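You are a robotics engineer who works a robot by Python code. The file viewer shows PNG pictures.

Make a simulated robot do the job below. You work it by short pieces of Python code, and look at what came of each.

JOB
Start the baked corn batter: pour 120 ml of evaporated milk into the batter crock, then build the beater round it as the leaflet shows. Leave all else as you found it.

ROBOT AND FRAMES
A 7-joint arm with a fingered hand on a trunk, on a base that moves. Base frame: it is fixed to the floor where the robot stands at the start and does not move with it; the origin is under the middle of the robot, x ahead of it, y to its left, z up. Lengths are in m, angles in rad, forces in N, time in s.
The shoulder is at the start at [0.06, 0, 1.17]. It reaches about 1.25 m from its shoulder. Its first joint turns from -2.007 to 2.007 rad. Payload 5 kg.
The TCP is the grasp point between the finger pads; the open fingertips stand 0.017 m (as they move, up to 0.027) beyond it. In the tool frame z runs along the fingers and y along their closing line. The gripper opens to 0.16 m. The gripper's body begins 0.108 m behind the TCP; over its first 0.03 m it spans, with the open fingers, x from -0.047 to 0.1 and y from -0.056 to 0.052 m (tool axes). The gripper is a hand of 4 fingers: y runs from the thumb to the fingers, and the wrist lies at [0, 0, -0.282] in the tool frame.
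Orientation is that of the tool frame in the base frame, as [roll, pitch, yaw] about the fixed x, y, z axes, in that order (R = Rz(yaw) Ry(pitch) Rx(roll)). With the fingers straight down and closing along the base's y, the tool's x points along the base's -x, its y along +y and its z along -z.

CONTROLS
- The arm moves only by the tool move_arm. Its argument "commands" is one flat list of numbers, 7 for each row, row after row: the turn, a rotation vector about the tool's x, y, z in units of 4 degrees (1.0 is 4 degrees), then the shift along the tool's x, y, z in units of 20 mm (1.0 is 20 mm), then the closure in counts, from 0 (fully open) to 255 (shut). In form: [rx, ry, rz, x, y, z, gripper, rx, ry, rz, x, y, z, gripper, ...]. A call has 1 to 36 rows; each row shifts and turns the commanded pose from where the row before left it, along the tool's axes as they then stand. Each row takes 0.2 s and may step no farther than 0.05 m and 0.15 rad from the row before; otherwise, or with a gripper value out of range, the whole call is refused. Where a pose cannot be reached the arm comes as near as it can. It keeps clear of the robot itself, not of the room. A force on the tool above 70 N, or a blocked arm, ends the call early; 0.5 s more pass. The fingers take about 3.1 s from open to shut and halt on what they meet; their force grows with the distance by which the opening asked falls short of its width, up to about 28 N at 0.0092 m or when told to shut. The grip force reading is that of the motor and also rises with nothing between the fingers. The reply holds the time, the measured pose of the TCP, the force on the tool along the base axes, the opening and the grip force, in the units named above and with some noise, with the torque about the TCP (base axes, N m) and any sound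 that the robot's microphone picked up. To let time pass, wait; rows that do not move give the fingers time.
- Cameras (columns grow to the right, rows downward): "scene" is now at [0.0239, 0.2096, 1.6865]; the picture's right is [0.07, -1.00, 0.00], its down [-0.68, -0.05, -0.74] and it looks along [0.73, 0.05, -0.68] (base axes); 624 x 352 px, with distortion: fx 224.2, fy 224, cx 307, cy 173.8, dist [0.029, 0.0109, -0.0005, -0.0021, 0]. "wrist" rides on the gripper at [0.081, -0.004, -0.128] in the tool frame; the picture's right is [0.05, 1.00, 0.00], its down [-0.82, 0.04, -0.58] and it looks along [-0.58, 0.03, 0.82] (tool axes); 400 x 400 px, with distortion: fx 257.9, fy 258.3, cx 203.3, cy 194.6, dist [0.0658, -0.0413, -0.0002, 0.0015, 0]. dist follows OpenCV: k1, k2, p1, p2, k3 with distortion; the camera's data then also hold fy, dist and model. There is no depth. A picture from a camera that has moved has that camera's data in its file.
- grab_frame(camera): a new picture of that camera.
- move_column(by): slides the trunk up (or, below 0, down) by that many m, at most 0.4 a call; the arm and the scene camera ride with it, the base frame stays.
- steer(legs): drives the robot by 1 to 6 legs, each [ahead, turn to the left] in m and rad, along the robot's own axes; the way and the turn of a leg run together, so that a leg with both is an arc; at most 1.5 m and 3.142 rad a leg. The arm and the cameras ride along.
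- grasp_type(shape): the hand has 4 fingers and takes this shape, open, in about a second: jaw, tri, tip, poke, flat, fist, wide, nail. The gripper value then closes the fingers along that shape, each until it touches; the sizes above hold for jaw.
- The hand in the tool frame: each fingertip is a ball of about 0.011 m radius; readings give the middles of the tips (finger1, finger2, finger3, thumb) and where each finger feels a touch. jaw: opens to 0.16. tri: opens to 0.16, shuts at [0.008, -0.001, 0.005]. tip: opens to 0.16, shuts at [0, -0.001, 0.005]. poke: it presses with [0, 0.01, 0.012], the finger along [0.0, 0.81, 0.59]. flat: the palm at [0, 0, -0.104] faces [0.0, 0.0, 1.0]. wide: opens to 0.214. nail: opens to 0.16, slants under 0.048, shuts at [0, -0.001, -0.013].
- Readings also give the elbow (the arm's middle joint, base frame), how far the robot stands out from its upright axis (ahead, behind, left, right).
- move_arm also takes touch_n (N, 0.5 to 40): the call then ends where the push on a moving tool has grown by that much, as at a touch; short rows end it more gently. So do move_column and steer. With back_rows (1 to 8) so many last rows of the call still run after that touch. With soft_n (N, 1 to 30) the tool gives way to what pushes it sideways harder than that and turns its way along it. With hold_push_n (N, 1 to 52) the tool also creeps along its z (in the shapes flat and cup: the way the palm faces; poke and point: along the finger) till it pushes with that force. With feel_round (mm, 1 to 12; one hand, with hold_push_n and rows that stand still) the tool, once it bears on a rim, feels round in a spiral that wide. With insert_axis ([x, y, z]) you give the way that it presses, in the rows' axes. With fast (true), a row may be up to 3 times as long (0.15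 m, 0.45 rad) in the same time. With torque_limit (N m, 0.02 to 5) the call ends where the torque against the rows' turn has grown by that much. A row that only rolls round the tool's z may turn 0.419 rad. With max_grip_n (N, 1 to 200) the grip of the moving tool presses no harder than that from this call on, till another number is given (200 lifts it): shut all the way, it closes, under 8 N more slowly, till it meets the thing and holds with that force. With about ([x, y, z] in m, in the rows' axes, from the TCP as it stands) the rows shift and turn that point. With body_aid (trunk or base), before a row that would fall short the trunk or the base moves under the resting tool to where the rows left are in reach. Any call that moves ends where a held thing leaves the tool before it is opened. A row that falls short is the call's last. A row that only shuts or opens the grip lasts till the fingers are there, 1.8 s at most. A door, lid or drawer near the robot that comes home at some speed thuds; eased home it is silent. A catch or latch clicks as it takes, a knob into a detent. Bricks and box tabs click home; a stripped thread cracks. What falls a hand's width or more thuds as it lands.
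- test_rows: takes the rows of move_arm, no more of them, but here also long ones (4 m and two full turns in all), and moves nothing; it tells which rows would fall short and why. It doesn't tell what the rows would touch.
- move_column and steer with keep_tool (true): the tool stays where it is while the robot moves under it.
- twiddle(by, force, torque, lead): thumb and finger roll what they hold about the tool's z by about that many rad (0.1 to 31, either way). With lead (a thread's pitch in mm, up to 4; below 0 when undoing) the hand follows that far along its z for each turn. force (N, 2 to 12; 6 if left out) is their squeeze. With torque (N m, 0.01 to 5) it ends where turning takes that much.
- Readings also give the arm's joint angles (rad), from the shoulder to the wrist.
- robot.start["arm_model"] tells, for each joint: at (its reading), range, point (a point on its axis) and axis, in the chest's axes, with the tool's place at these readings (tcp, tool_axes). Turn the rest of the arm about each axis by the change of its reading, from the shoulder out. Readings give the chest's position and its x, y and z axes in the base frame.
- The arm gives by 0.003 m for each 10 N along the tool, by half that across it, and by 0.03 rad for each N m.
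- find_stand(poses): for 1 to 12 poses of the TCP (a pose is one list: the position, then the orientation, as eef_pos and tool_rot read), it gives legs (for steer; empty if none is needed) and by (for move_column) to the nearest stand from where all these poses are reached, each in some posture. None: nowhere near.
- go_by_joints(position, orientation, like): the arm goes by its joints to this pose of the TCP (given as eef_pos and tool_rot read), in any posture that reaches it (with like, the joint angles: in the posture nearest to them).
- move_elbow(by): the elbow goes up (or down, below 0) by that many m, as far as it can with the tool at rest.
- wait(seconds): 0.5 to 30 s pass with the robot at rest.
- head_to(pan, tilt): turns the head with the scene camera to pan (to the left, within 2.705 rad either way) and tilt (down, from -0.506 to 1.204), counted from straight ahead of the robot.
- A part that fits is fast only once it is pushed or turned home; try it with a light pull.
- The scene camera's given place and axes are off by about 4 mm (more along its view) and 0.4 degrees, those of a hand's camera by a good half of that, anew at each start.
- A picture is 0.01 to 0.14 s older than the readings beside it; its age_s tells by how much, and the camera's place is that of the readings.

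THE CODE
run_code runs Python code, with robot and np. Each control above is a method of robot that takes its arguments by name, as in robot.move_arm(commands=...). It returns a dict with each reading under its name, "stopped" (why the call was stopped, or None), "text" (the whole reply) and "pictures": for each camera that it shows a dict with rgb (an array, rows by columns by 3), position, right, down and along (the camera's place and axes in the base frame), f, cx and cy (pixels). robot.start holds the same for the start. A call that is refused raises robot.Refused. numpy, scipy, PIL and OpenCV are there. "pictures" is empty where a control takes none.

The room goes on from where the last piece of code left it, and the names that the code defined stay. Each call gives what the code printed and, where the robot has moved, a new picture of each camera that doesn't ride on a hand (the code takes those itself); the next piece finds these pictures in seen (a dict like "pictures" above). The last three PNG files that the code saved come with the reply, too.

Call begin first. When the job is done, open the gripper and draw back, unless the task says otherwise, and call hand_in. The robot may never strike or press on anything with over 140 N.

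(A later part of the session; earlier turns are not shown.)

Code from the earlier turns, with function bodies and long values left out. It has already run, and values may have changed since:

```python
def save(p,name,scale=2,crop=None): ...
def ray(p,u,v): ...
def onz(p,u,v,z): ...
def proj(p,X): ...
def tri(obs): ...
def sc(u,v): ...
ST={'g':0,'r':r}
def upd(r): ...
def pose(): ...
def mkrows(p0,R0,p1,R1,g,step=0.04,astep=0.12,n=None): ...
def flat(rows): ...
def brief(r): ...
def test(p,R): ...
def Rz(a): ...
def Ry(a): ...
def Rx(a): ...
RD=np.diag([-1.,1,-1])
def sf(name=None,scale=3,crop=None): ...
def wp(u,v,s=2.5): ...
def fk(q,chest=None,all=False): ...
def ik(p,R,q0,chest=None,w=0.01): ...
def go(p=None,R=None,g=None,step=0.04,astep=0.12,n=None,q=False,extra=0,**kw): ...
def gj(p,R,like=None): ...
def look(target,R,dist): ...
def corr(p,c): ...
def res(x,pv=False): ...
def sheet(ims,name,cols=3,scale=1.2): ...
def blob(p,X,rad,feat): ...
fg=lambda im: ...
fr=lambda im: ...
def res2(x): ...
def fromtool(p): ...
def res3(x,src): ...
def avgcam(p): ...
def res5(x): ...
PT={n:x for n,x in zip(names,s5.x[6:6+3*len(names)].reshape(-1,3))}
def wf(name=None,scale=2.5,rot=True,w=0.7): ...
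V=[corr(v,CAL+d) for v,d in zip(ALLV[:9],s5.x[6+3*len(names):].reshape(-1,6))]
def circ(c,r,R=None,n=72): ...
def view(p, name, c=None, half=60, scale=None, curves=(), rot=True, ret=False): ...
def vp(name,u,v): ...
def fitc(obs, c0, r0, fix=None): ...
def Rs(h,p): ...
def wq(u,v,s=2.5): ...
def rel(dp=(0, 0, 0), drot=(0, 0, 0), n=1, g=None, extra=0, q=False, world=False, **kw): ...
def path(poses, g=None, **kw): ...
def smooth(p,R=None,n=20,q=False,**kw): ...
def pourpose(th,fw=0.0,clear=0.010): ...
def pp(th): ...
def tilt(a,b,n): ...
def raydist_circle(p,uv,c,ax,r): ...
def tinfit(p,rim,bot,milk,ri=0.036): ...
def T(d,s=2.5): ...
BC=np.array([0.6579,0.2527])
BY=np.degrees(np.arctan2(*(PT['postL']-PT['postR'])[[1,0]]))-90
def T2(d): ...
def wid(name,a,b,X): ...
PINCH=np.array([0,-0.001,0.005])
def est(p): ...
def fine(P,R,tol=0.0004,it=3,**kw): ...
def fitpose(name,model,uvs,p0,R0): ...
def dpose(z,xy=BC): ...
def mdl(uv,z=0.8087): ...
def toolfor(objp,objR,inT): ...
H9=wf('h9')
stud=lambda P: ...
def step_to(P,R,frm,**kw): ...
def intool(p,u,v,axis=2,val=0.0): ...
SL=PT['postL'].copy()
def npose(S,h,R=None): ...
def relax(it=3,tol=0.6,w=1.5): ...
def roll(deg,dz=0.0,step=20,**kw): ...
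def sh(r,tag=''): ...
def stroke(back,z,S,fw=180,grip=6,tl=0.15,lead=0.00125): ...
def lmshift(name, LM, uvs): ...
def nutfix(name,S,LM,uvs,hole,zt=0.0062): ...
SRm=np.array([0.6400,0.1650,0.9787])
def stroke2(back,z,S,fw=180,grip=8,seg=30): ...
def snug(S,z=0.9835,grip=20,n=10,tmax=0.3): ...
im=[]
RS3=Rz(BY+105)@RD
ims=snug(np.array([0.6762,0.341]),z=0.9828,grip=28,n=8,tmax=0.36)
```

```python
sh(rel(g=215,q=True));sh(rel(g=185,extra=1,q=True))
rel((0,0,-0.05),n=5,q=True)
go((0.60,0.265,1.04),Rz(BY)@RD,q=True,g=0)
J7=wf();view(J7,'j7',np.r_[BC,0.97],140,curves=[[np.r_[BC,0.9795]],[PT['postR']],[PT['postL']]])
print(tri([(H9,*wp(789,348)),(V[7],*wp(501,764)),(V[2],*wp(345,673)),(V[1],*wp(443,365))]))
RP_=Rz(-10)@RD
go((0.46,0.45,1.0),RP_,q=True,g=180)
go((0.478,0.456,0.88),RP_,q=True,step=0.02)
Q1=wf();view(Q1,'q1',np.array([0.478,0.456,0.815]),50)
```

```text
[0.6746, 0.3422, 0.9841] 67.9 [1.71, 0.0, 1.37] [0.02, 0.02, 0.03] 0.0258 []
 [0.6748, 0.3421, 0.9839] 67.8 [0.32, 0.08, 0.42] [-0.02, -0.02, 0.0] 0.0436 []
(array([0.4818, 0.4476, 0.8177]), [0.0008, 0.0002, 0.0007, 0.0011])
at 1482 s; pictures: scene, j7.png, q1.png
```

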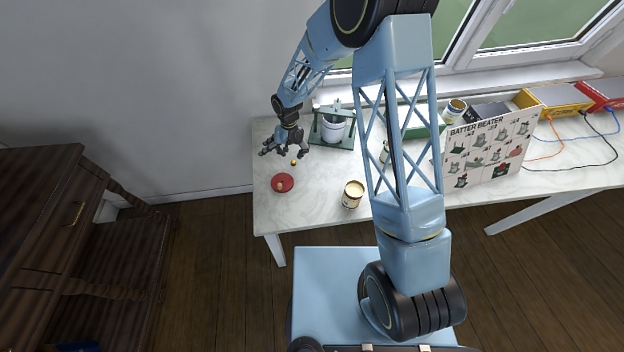

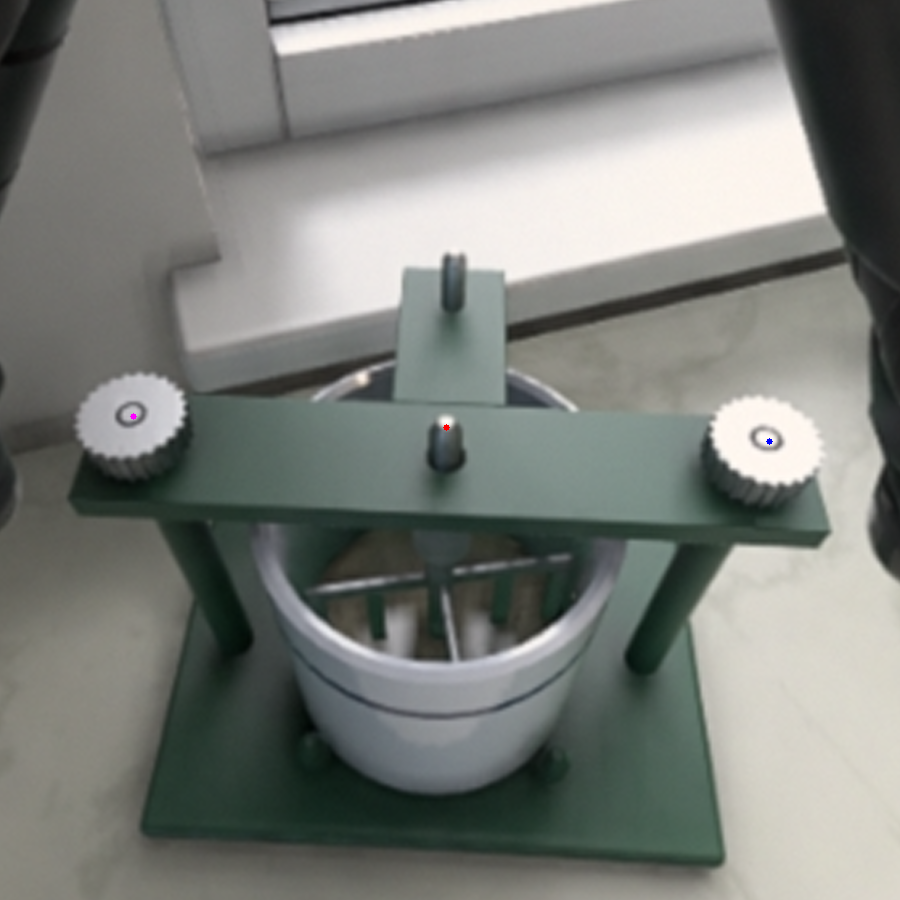

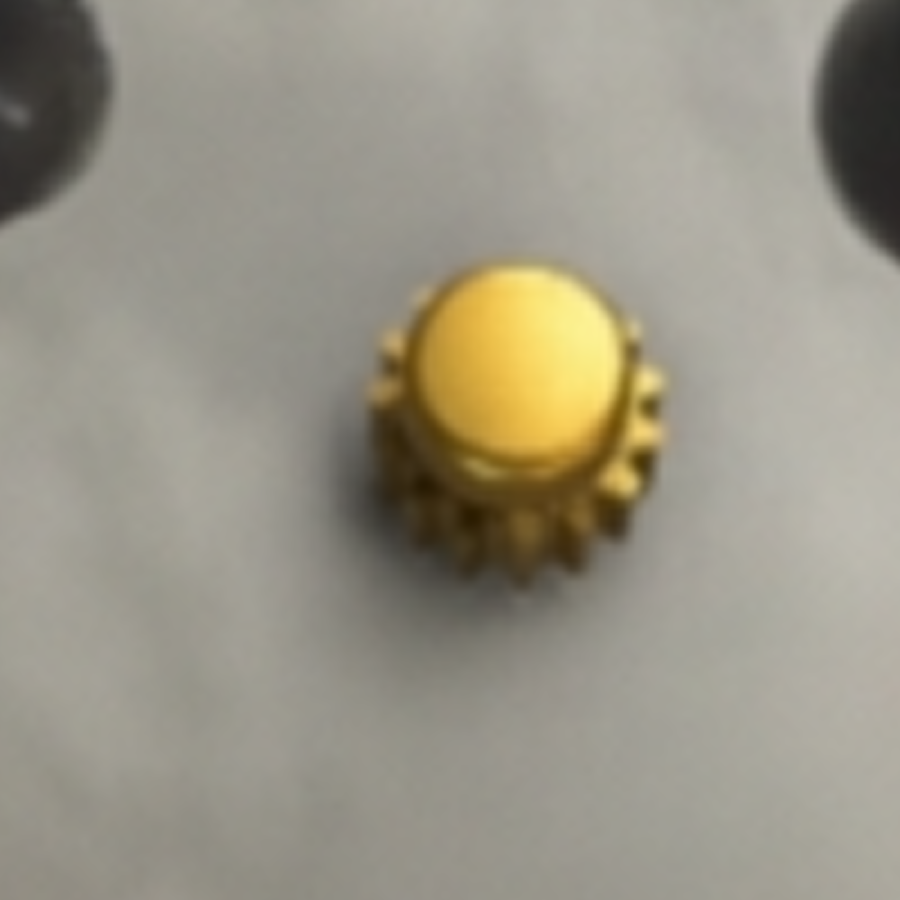

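```python
import inspect
print(PT)
print(pose())
```

```text
{'brL': array([0.3947, 0.3642, 0.8089]), 'brC': array([0.3938, 0.2741, 0.8087]), 'brR': array([0.393 , 0.184 , 0.8085]), 'gearH': array([0.3779, 0.4951, 0.8114]), 'nutL': array([0.6685, 0.4438, 0.8123]), 'nutR': array([0.7208, 0.0493, 0.813 ]), 'brcLf': array([0.4142, 0.3818, 0.8055]), 'brcLn': array([0.3747, 0.382 , 0.8058]), 'brcRf': array([0.4119, 0.1656, 0.8058]), 'brcRn': array([0.3732, 0.1662, 0.8068]), 'brTL': array([0.4747, 0.2914, 0.8057]), 'brTR': array([0.4747, 0.2554, 0.8057]), 'postR': array([0.6392, 0.1648, 0.979 ]), 'postL': array([0.6765, 0.3404, 0.9785]), 'shL': array([0.677 , 0.3413, 0.9549]), 'shR': array([0.6396, 0.1647, 0.9565]), 'pegBL': array([0.7152, 0.2902, 0.8202]), 'pegBR': array([0.6955, 0.1954, 0.8204]), 'pegFL': array([0.6203, 0.3103, 0.8199]), 'pegFR': array([0.6006, 0.2153, 0.8202]), 'cFL': array([0.6044, 0.3788, 0.811 ]), 'cFR': array([0.5581, 0.1574, 0.8107]), 'cBL': array([0.7579, 0.3473, 0.8107]), 'cBR': array([0.7105, 0.1255, 0.8122]), 'nutL_': array([0.6673, 0.4432, 0.8145]), 'nutR_': array([0.7206, 0.0499, 0.8137]), 'sill': array([0.7918, 0.3499, 0.8765]), 'wallc': array([0.8532, 0.3317, 0.8786]), 'brpeg': array([0.4573, 0.2729, 0.8307]), 'cap': array([ 0.6075, -0.0092,  0.8134])}
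(array([0.4784, 0.4552, 0.8793]), array([[-0.9844,  0.1757, -0.0035],
       [ 0.1757,  0.9844,  0.0033],
       [ 0.004 ,  0.0026, -1.    ]]))
at 1482 s; pictures: none, as the robot has not moved
```

```python
Q1=wf('q1full')
s=sf('s1',2)
PIN=np.array([0.4818,0.4476,0.818])
view(Q1,'q1',PIN,45,curves=[circ(PIN,0.0105),circ(PIN-[0,0,0.0186],0.015)])
print(est(Q1))
```

```text
(p=None, R=None, g=None, step=0.04, astep=0.12, n=None, q=False, extra=0, **kw)
(array([0.4779, 0.4552, 0.8791]), array([[-0.9848,  0.1733, -0.0049],
       [ 0.1732,  0.9849,  0.0035],
       [ 0.0054,  0.0026, -1.0001]]))
at 1483 s; pictures: scene, q1full.png, s1.png, q1.png
```

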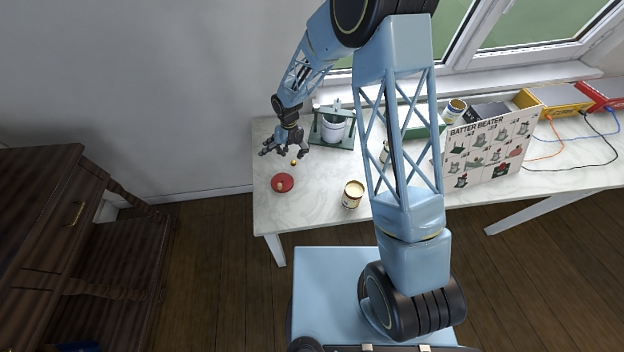

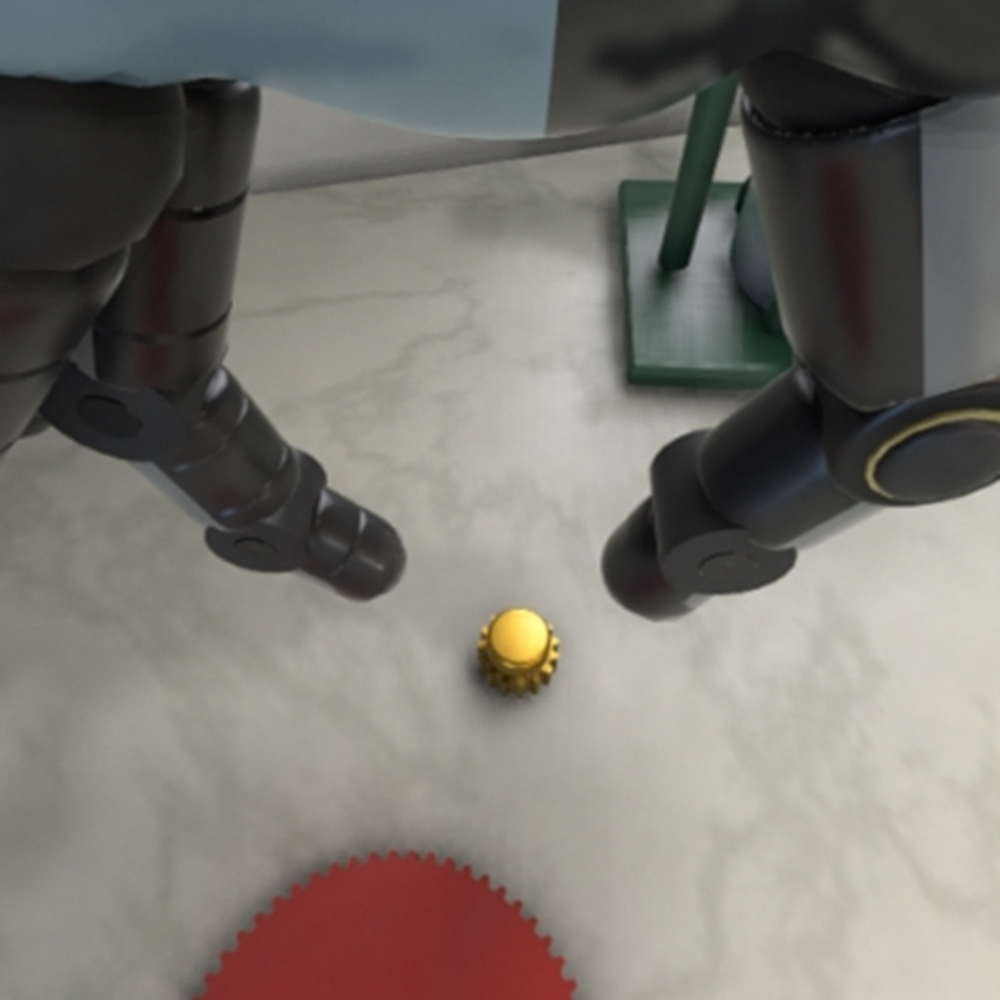

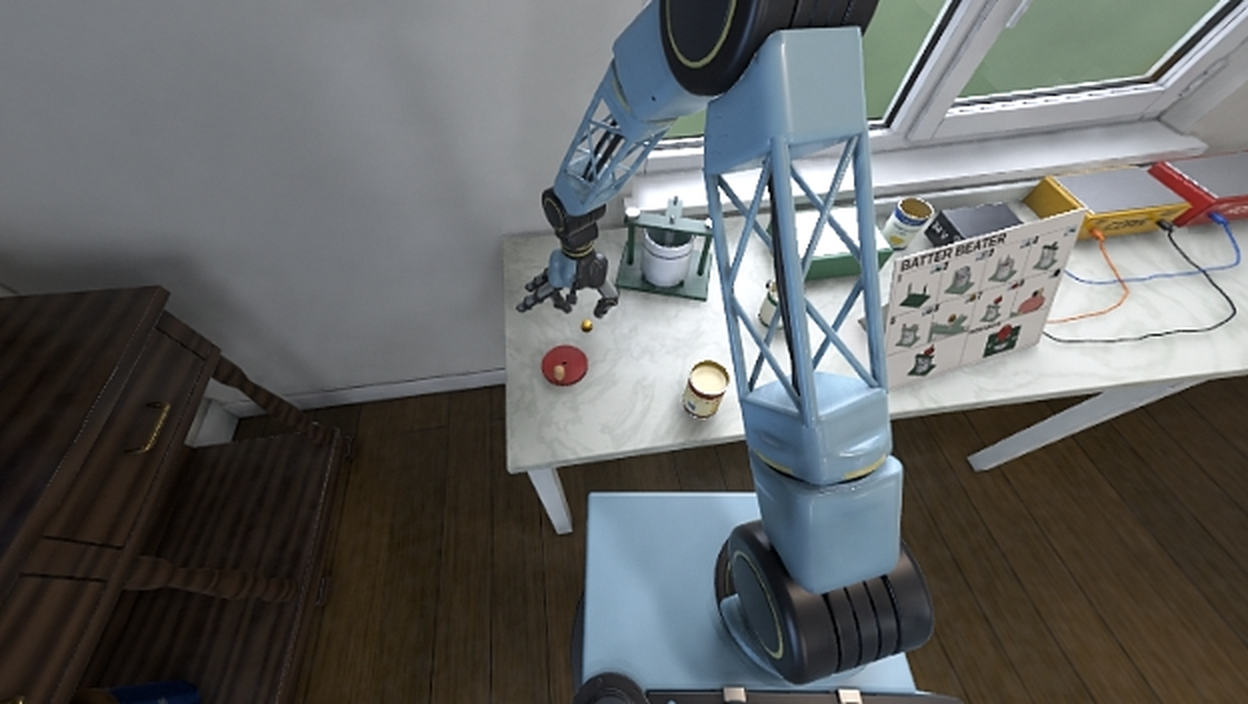

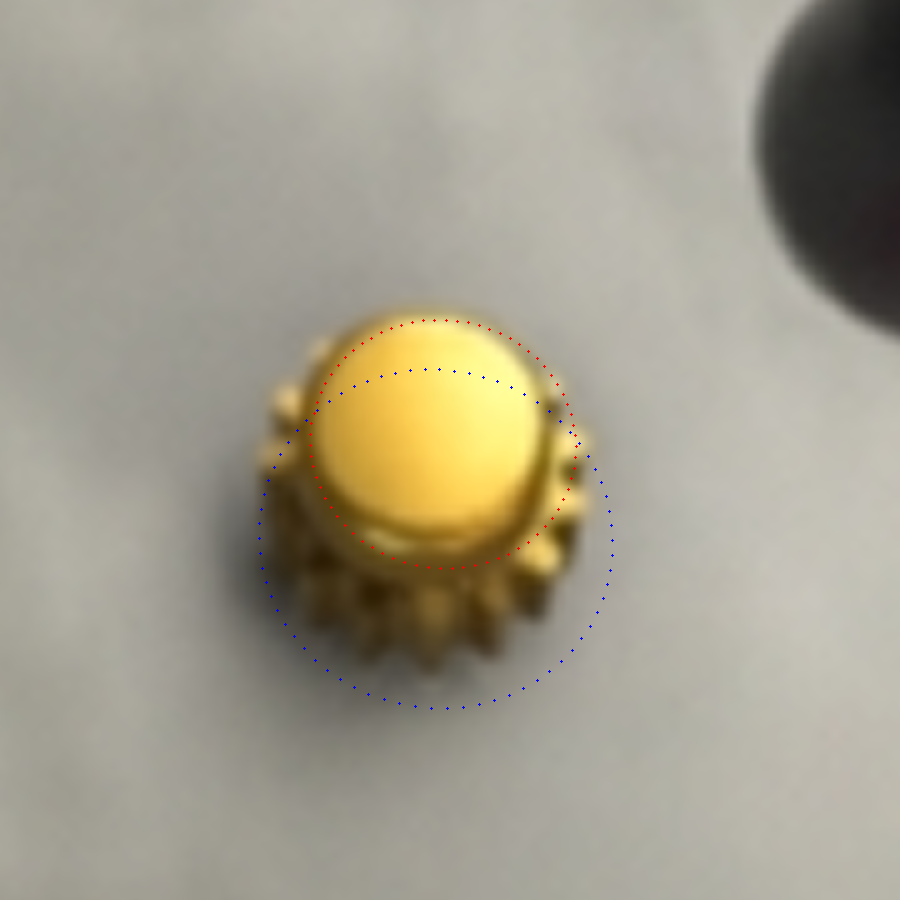

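```python
go([0.478,0.45,0.89],Rz(-10)@RD,q=True)
go([0.478,0.45,0.89],Rz(-70)@RD,q=True)
Q2=wf()
view(Q2,'q2',PIN,45,curves=[circ(PIN,0.009),circ(PIN-[0,0,0.0186],0.0135)])
go([0.43,0.456,0.87],Rz(-10)@RD,q=True) if False else None
```

```text
at 1487 s; pictures: scene, q2.png
```

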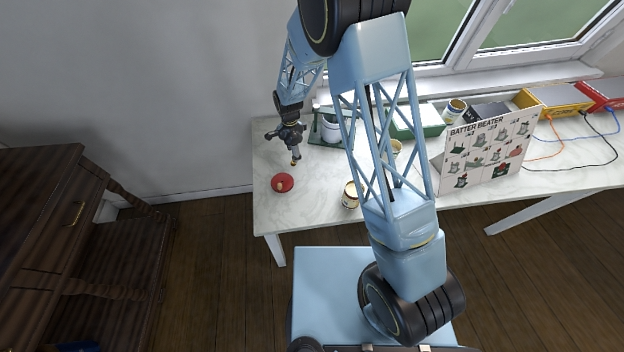

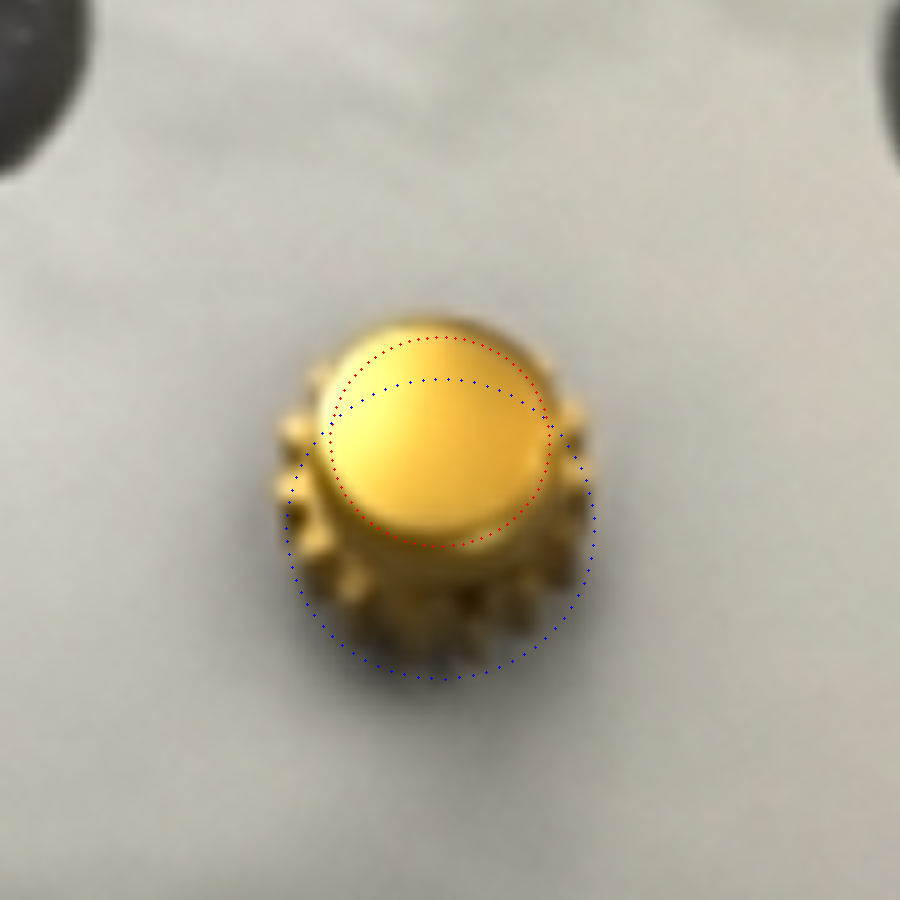

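```python
X,e=tri([vp('q1',428,420),vp('q2',434,424)]);print(X,e)
for z in [0.816,0.818,0.82]:
    print(z,onz(*vp('q1',428,420),z),onz(*vp('q2',434,424),z))
# teeth tips at the table
print(onz(*vp('q1',430,670),0.7994), onz(*vp('q2',422,662),0.7994))
print(onz(*vp('q1',262,457),0.811), onz(*vp('q1',588,497),0.811))
RP_=Rz(-10)@RD
go([0.478,0.45,0.885],RP_,q=True)
print(PINCH)
```

```text
[0.4817 0.4488 0.823 ] [0.0003, 0.0003]
0.816 [0.4845 0.4483 0.816 ] [0.4831 0.4458 0.816 ]
0.818 [0.4836 0.4485 0.818 ] [0.4827 0.4466 0.818 ]
0.82 [0.4827 0.4487 0.82  ] [0.4824 0.4474 0.82  ]
[0.4701 0.4498 0.7994] [0.4785 0.4593 0.7994]
[0.4852 0.4618 0.811 ] [0.4785 0.436  0.811 ]
[ 0.    -0.001  0.005]
at 1489 s; pictures: scene
```

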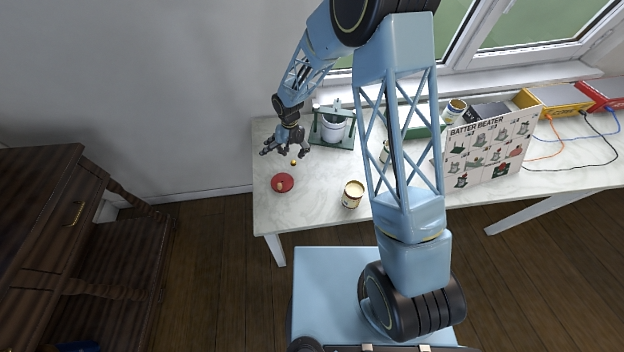

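```python
PIN=np.array([0.4817,0.4488,0.8225])
go([0.4817,0.4488,0.89],Rz(-90)@RD,q=True)
Rt=Rz(-90)@RD@Ry(-38)
print(Rt@np.array([0.081,0,-0.128]), Rt@np.array([0,0,-0.282]))
test([0.4817,0.4488,0.86],Rt)
```

```text
[-0.      0.1426  0.051 ] [-0.      0.1736  0.2222]
every row is in reach
fingertips at the last pose, as now bent (base frame): [[0.606, 0.485, 0.854], [0.516, 0.447, 0.856], [0.605, 0.436, 0.889], [0.445, 0.448, 0.858]]
at 1492 s; pictures: scene
```

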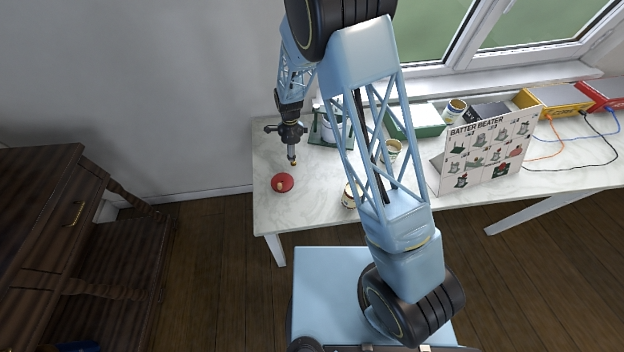

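```python
go([0.4817,0.4488,0.89],Rt,q=True)
go([0.4817,0.4388,0.845],Rt,q=True)
Q3=wf('q3full')
view(Q3,'q3',PIN-[0,0,0.011],40,curves=[circ(PIN,0.0095),circ([*PIN[:2],0.7994],0.0133),circ([*PIN[:2],0.8094],0.0133)])
print(Q3['position'])
```

```text
[0.4811 0.5817 0.8946]
at 1495 s; pictures: scene, q3full.png, q3.png
```

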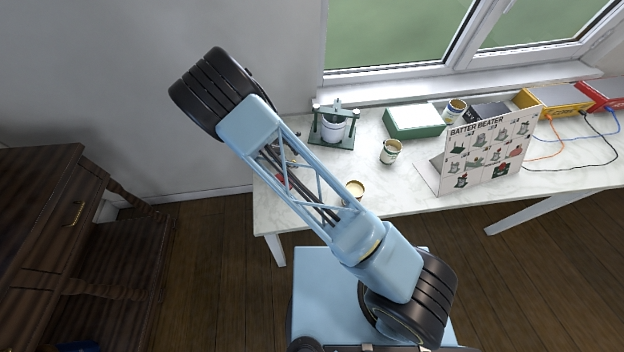

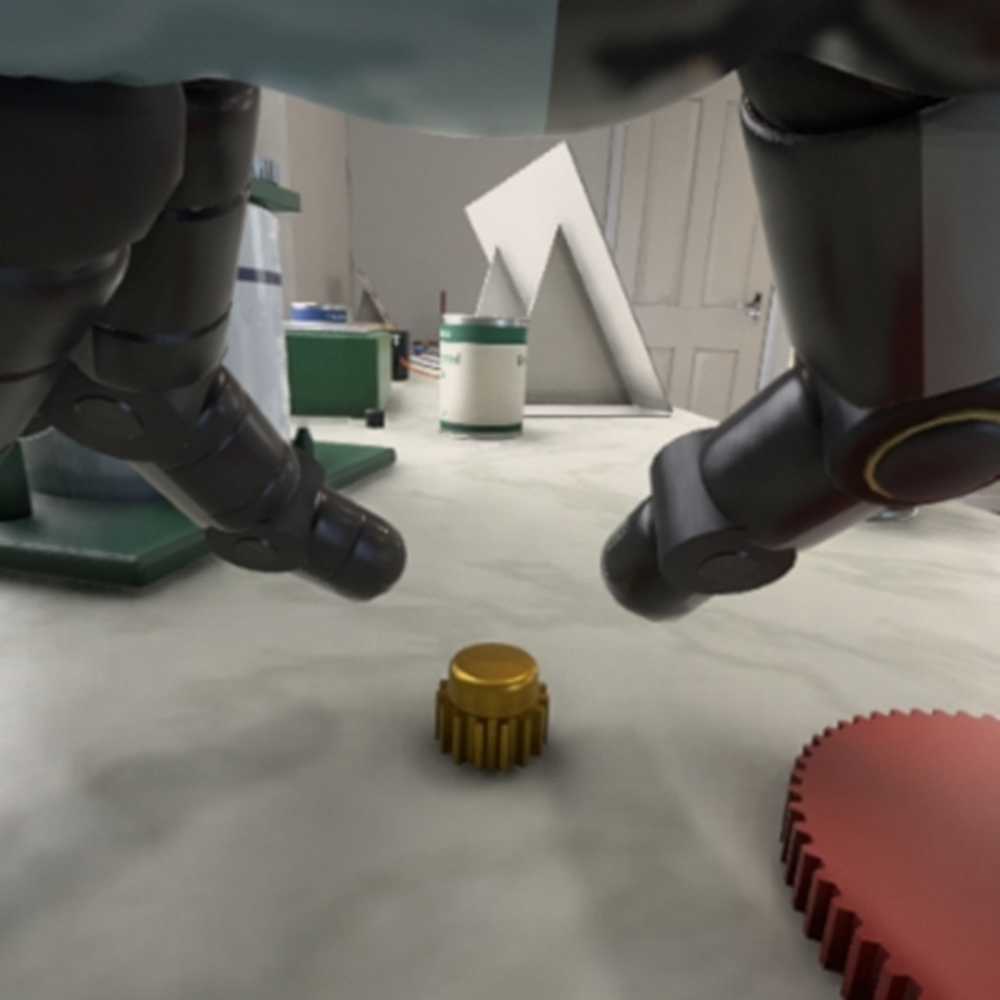

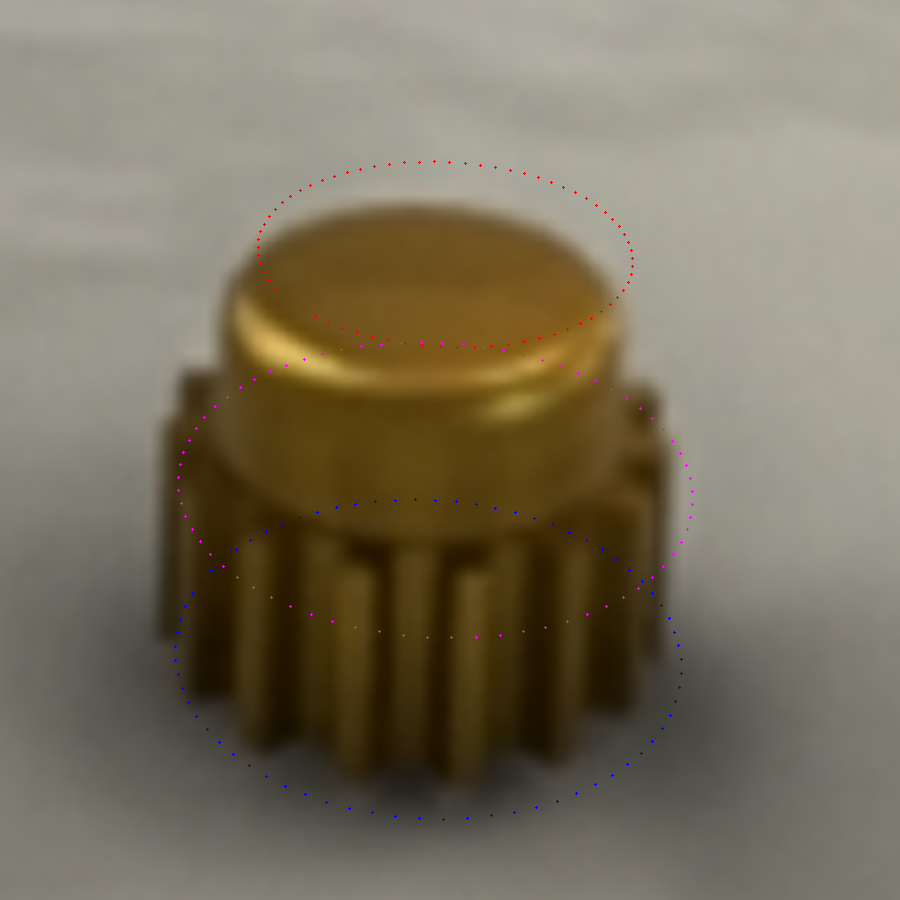

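```python
go([0.4817,0.4488,0.89],Rt,q=True)
go([0.4817,0.4488,0.89],Rz(-90)@RD,q=True)
go([0.4817,0.4488,0.89],RP_,q=True)
PIN=np.array([0.482,0.4488,0.8205])
P=PIN-RP_@np.array([0,-0.001,0]);P[2]=0.7994+0.0185+0.008
go(P+[0,0,0.02],RP_,q=True)
go(P,RP_,n=5,q=True,touch_n=4)
f=wf('g0');print(est(f)[0],P)
view(f,'g1',PIN,60,curves=[circ(PIN,0.0095),circ([*PIN[:2],0.7994],0.013)])
print(ST['r']['fingertips'] if 'fingertips' in ST['r'] else ST['r']['text'])
```

```text
[0.4824 0.4505 0.8257] [0.4822 0.4498 0.8259]
[[0.0301, 0.1248, -0.0143], [-0.0004, 0.0343, 0.0065], [-0.0299, 0.1242, -0.0124], [0.0003, -0.0373, 0.0038]]
at 1503 s; pictures: scene, g0.png, g1.png
```

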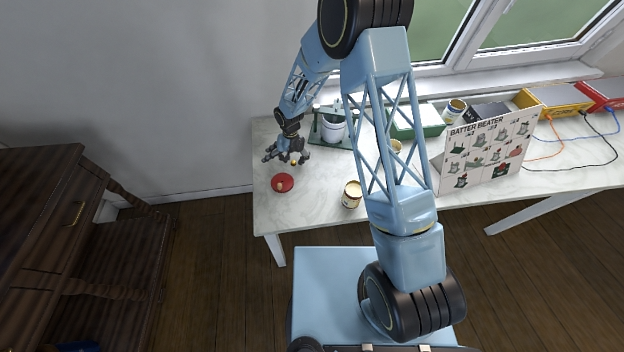

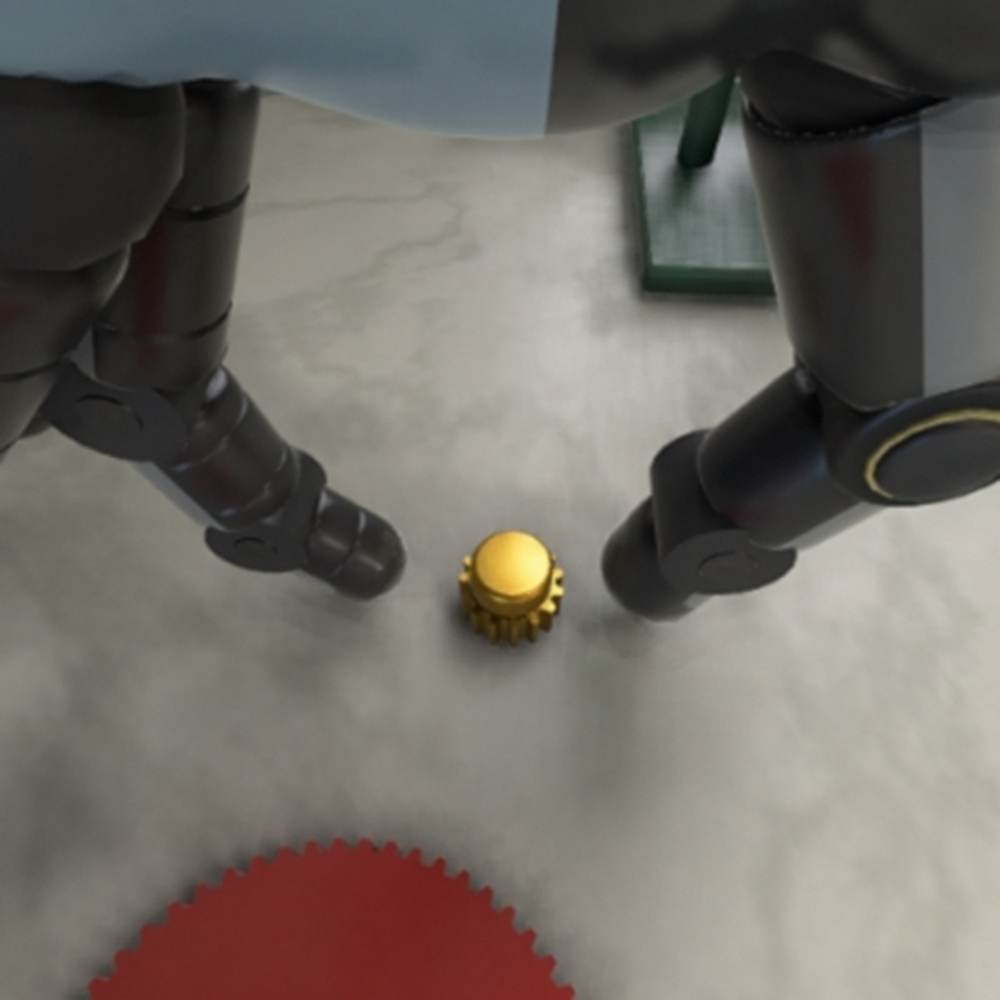

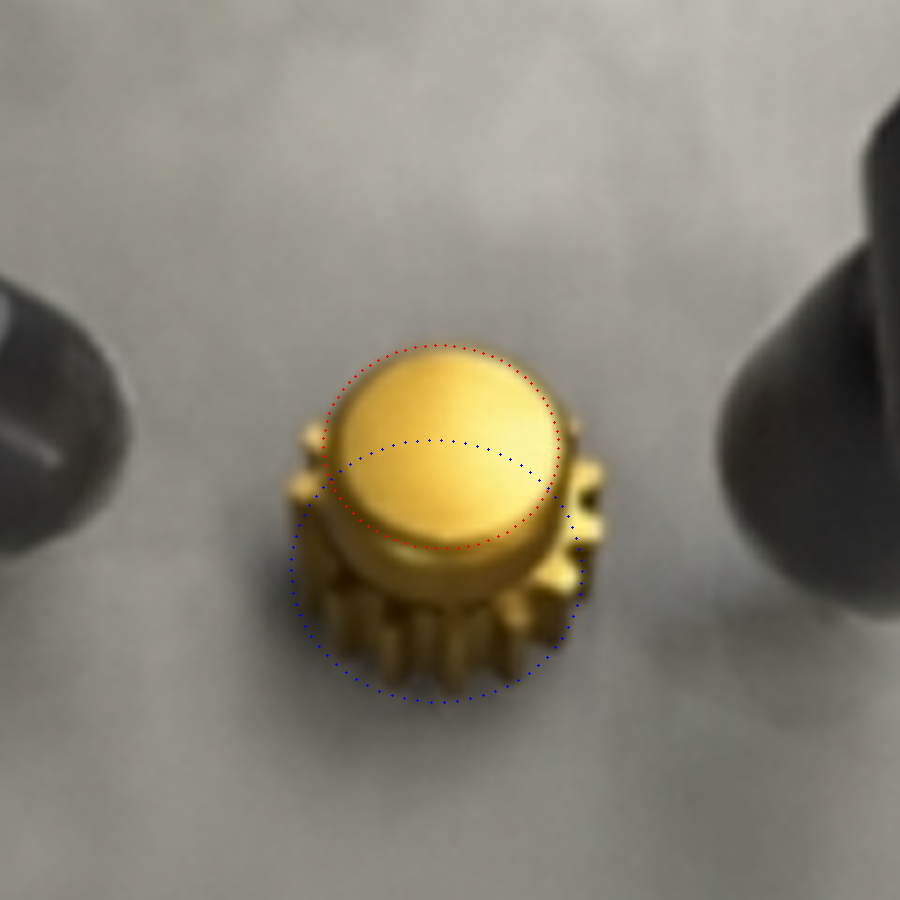

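```python
c=intool(*vp('g1',449,445),2,0.0052);print(c)
rel([c[0],c[1]+0.001,0],q=True,n=2)
r=rel([0,0,0.012],n=12,touch_n=2.5);
f=wf();print(est(f)[0],ST['r']['mean force'])
view(f,'g1',PIN,60,curves=[circ(PIN,0.0095),circ([*PIN[:2],0.7994],0.013)])
```

```text
[ 0.0002 -0.0024  0.0052]
time=1506.5 | eef_pos=[0.4806, 0.4501, 0.819] | tool_rot=[-3.141, -0.003, 2.966] | wrist_force=[-1.0, 0.9, 1.3] | moment=[-0.02, 0.01, 0.03] | gripper_width=0.048 | gripper_force=0.1 | joint angles=[-0.288, 0.784, 0.187, 1.911, -0.293, 0.473, -0.721] | STOP: stopped in row 10: the force on the tool changed by as much as was asked; the commanded pose now lies on the row's line, as far along as the tool got
    ['touch: [-, -, -, [0.001, -0.0408, 0.0179]]', "joints allow a turn about the tool's z of: [4.887, -2.967]", "stopped in row 10: the force on the tool changed by as much as was asked; the commanded pose now lies on the row's line, as far along as the tool got"]
[0.4813 0.4498 0.8185] [0.15, 0.19, 0.88]
at 1507 s; pictures: scene, g1.png
```

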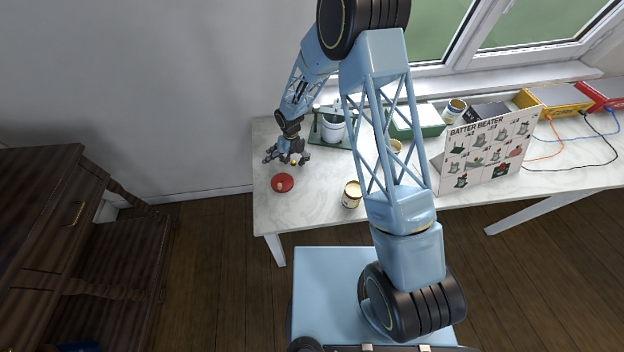

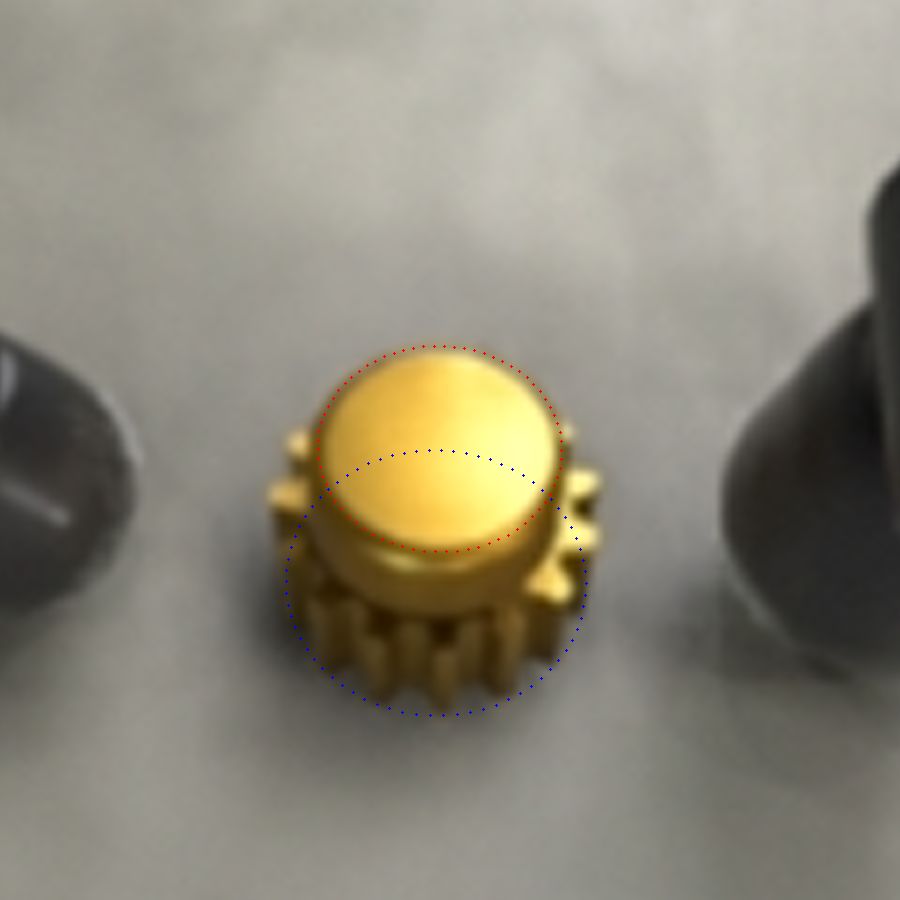

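```python
print(intool(*vp('g1',440,449),2,-0.002))
r=rel(g=255,extra=5,max_grip_n=5,hold_push_n=2)
f=wf();print(est(f)[0],ST['r']['mean force'],ST['r']['fingertips'],ST['r']['gripper_width'],ST['r']['touch'])
view(f,'g1',PIN,60,curves=[circ(PIN,0.0095),circ([*PIN[:2],0.7994],0.013)])
```

```text
[-0.0005 -0.0009 -0.002 ]
time=1510.3 | eef_pos=[0.4806, 0.4498, 0.8193] | tool_rot=[-3.138, 0.001, 2.966] | wrist_force=[-0.3, -1.6, 3.7] | moment=[-0.09, -0.02, -0.01] | gripper_width=0.0197 | gripper_force=5.2 | joint angles=[-0.288, 0.784, 0.185, 1.909, -0.295, 0.475, -0.721] | STOP: None
    ['mean force: [0.03, -0.74, 1.99]', 'touch: [-, [0.0009, 0.0116, 0.0064], -, [0.0009, -0.0178, 0.0108]]', "joints allow a turn about the tool's z of: [4.887, -2.967]"]
[0.4811 0.4493 0.8184] [-0.18, -0.85, 3.48] [[0.0308, 0.0998, 0.0017], [0.0002, 0.0195, 0.0052], [-0.0302, 0.101, 0.0017], [-0.0003, -0.0221, 0.0047]] 0.0197 [None, [0.0011, 0.0111, 0.0062], None, [0.0, -0.0185, 0.0113]]
at 1511 s; pictures: scene, g1.png
```

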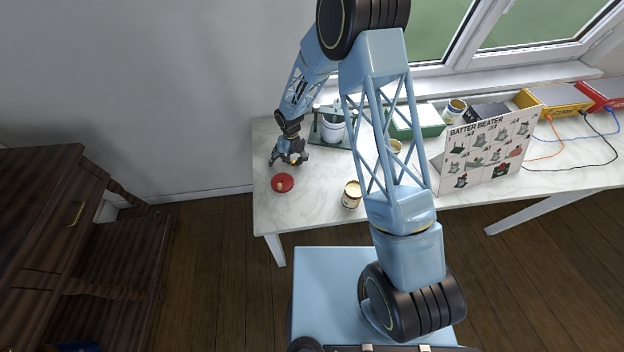

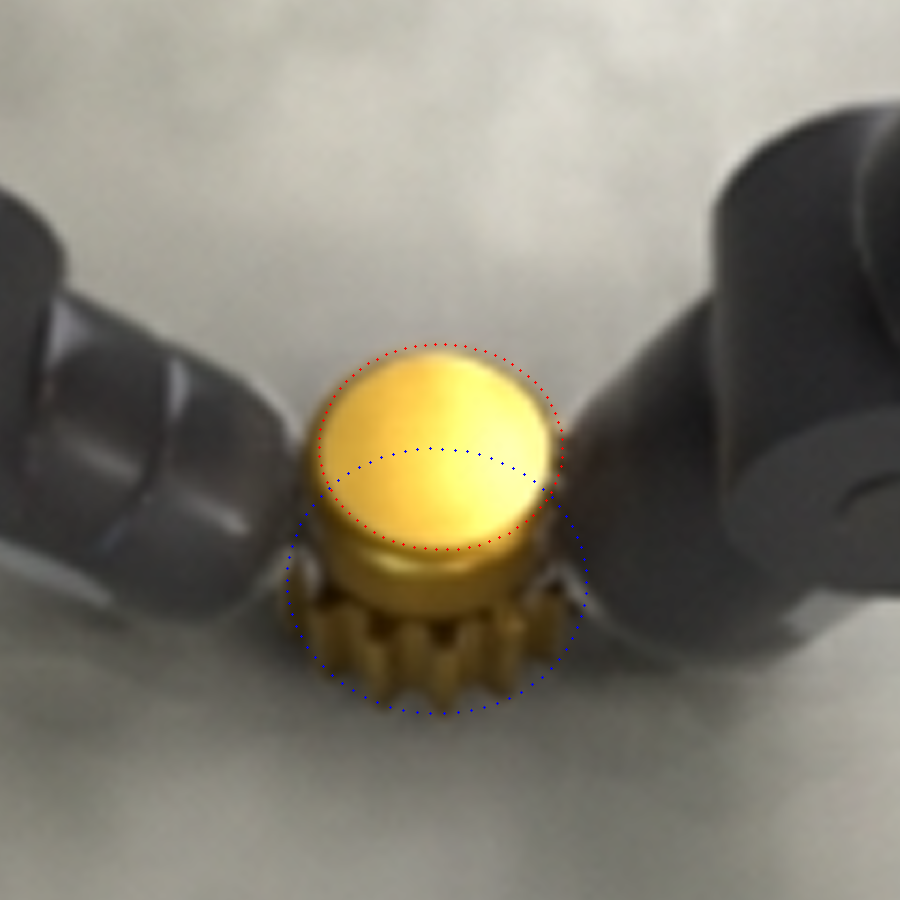

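```python
rel([0,0,-0.001],q=True,extra=2,max_grip_n=9)
rel([0,0,-0.024],n=4,q=True)
f=wf();print(est(f)[0],ST['r']['mean force'],ST['r']['fingertips'],ST['r']['gripper_width'],ST['r']['touch'])
def tcurves(f,parts):
    tp,tR=est(f);return [circ(tp+tR@np.array(c),r,tR) for c,r in parts]
CEN=proj(f,est(f)[0]+est(f)[1]@np.array([0,-0.001,0.008]))[0];print(CEN)
view(f,'g1',CEN,40,curves=tcurves(f,[([0,-0.001,-0.002],0.0095),([0,-0.001,0.019],0.013)]))
```

```text
[0.4822 0.4495 0.8425] [0.04, 0.09, -0.69] [[0.0303, 0.0958, 0.004], [0.0, 0.0192, 0.0064], [-0.0296, 0.0956, 0.0043], [-0.0003, -0.0221, 0.0047]] 0.0197 [None, [0.0012, 0.0109, 0.0058], None, [-0.0015, -0.0106, 0.0035]]
[196.9234 172.129 ]
at 1514 s; pictures: scene, g1.png
```

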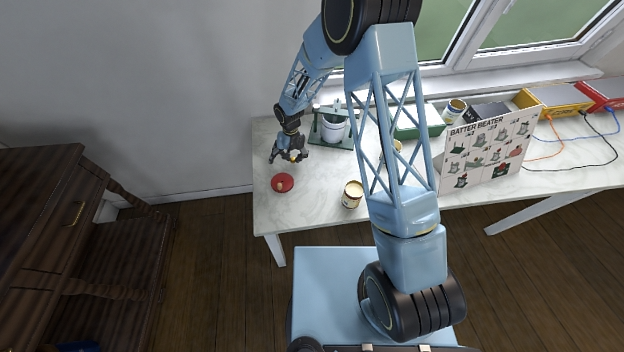

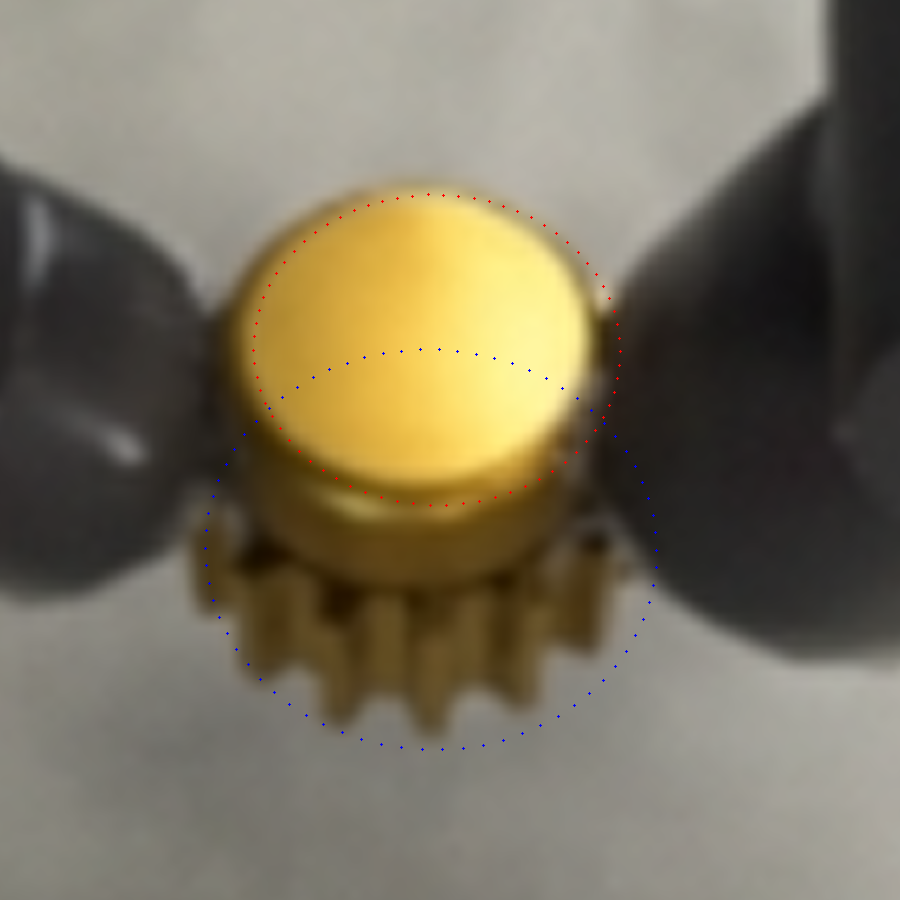

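```python
c=intool(*vp('g1',413,333),2,-0.002);print(c)
print(intool(*vp('g1',430,738),2,0.019))
PinT=np.array([c[0],c[1],0.019])
RQ=Rz(33)@RD
go([0.482,0.449,1.04],RP_,q=True,step=0.025)
S=np.array([BC[0],BC[1],0.980])
Pp=S-RQ@PinT
test(Pp+[0,0,0.03],RQ)
go(Pp+RQ@np.array([-0.024,0,0])+[0,0,0.04],RQ,q=True,step=0.025)
go(Pp+RQ@np.array([-0.024,0,0])+[0,0,0.008],RQ,q=True,n=8,touch_n=3)
H1=wf('h1');print(est(H1)[0],ST['r']['gripper_width'])
view(H1,'h1c',S,70,curves=[circ(S,0.002),circ([*S[:2],0.9655],0.005)]+tcurves(H1,[([c[0],c[1],-0.002],0.0095),(PinT,0.013)]))
```

```text
[-0.0006  0.0002 -0.002 ]
[ 0.0123 -0.0014  0.019 ]
every row is in reach
fingertips at the last pose, as now bent (base frame): [[0.581, 0.316, 1.024], [0.648, 0.269, 1.022], [0.631, 0.349, 1.024], [0.67, 0.234, 1.024]]
[0.677  0.265  1.0074] 0.0197
at 1521 s; pictures: scene, h1.png, h1c.png
```

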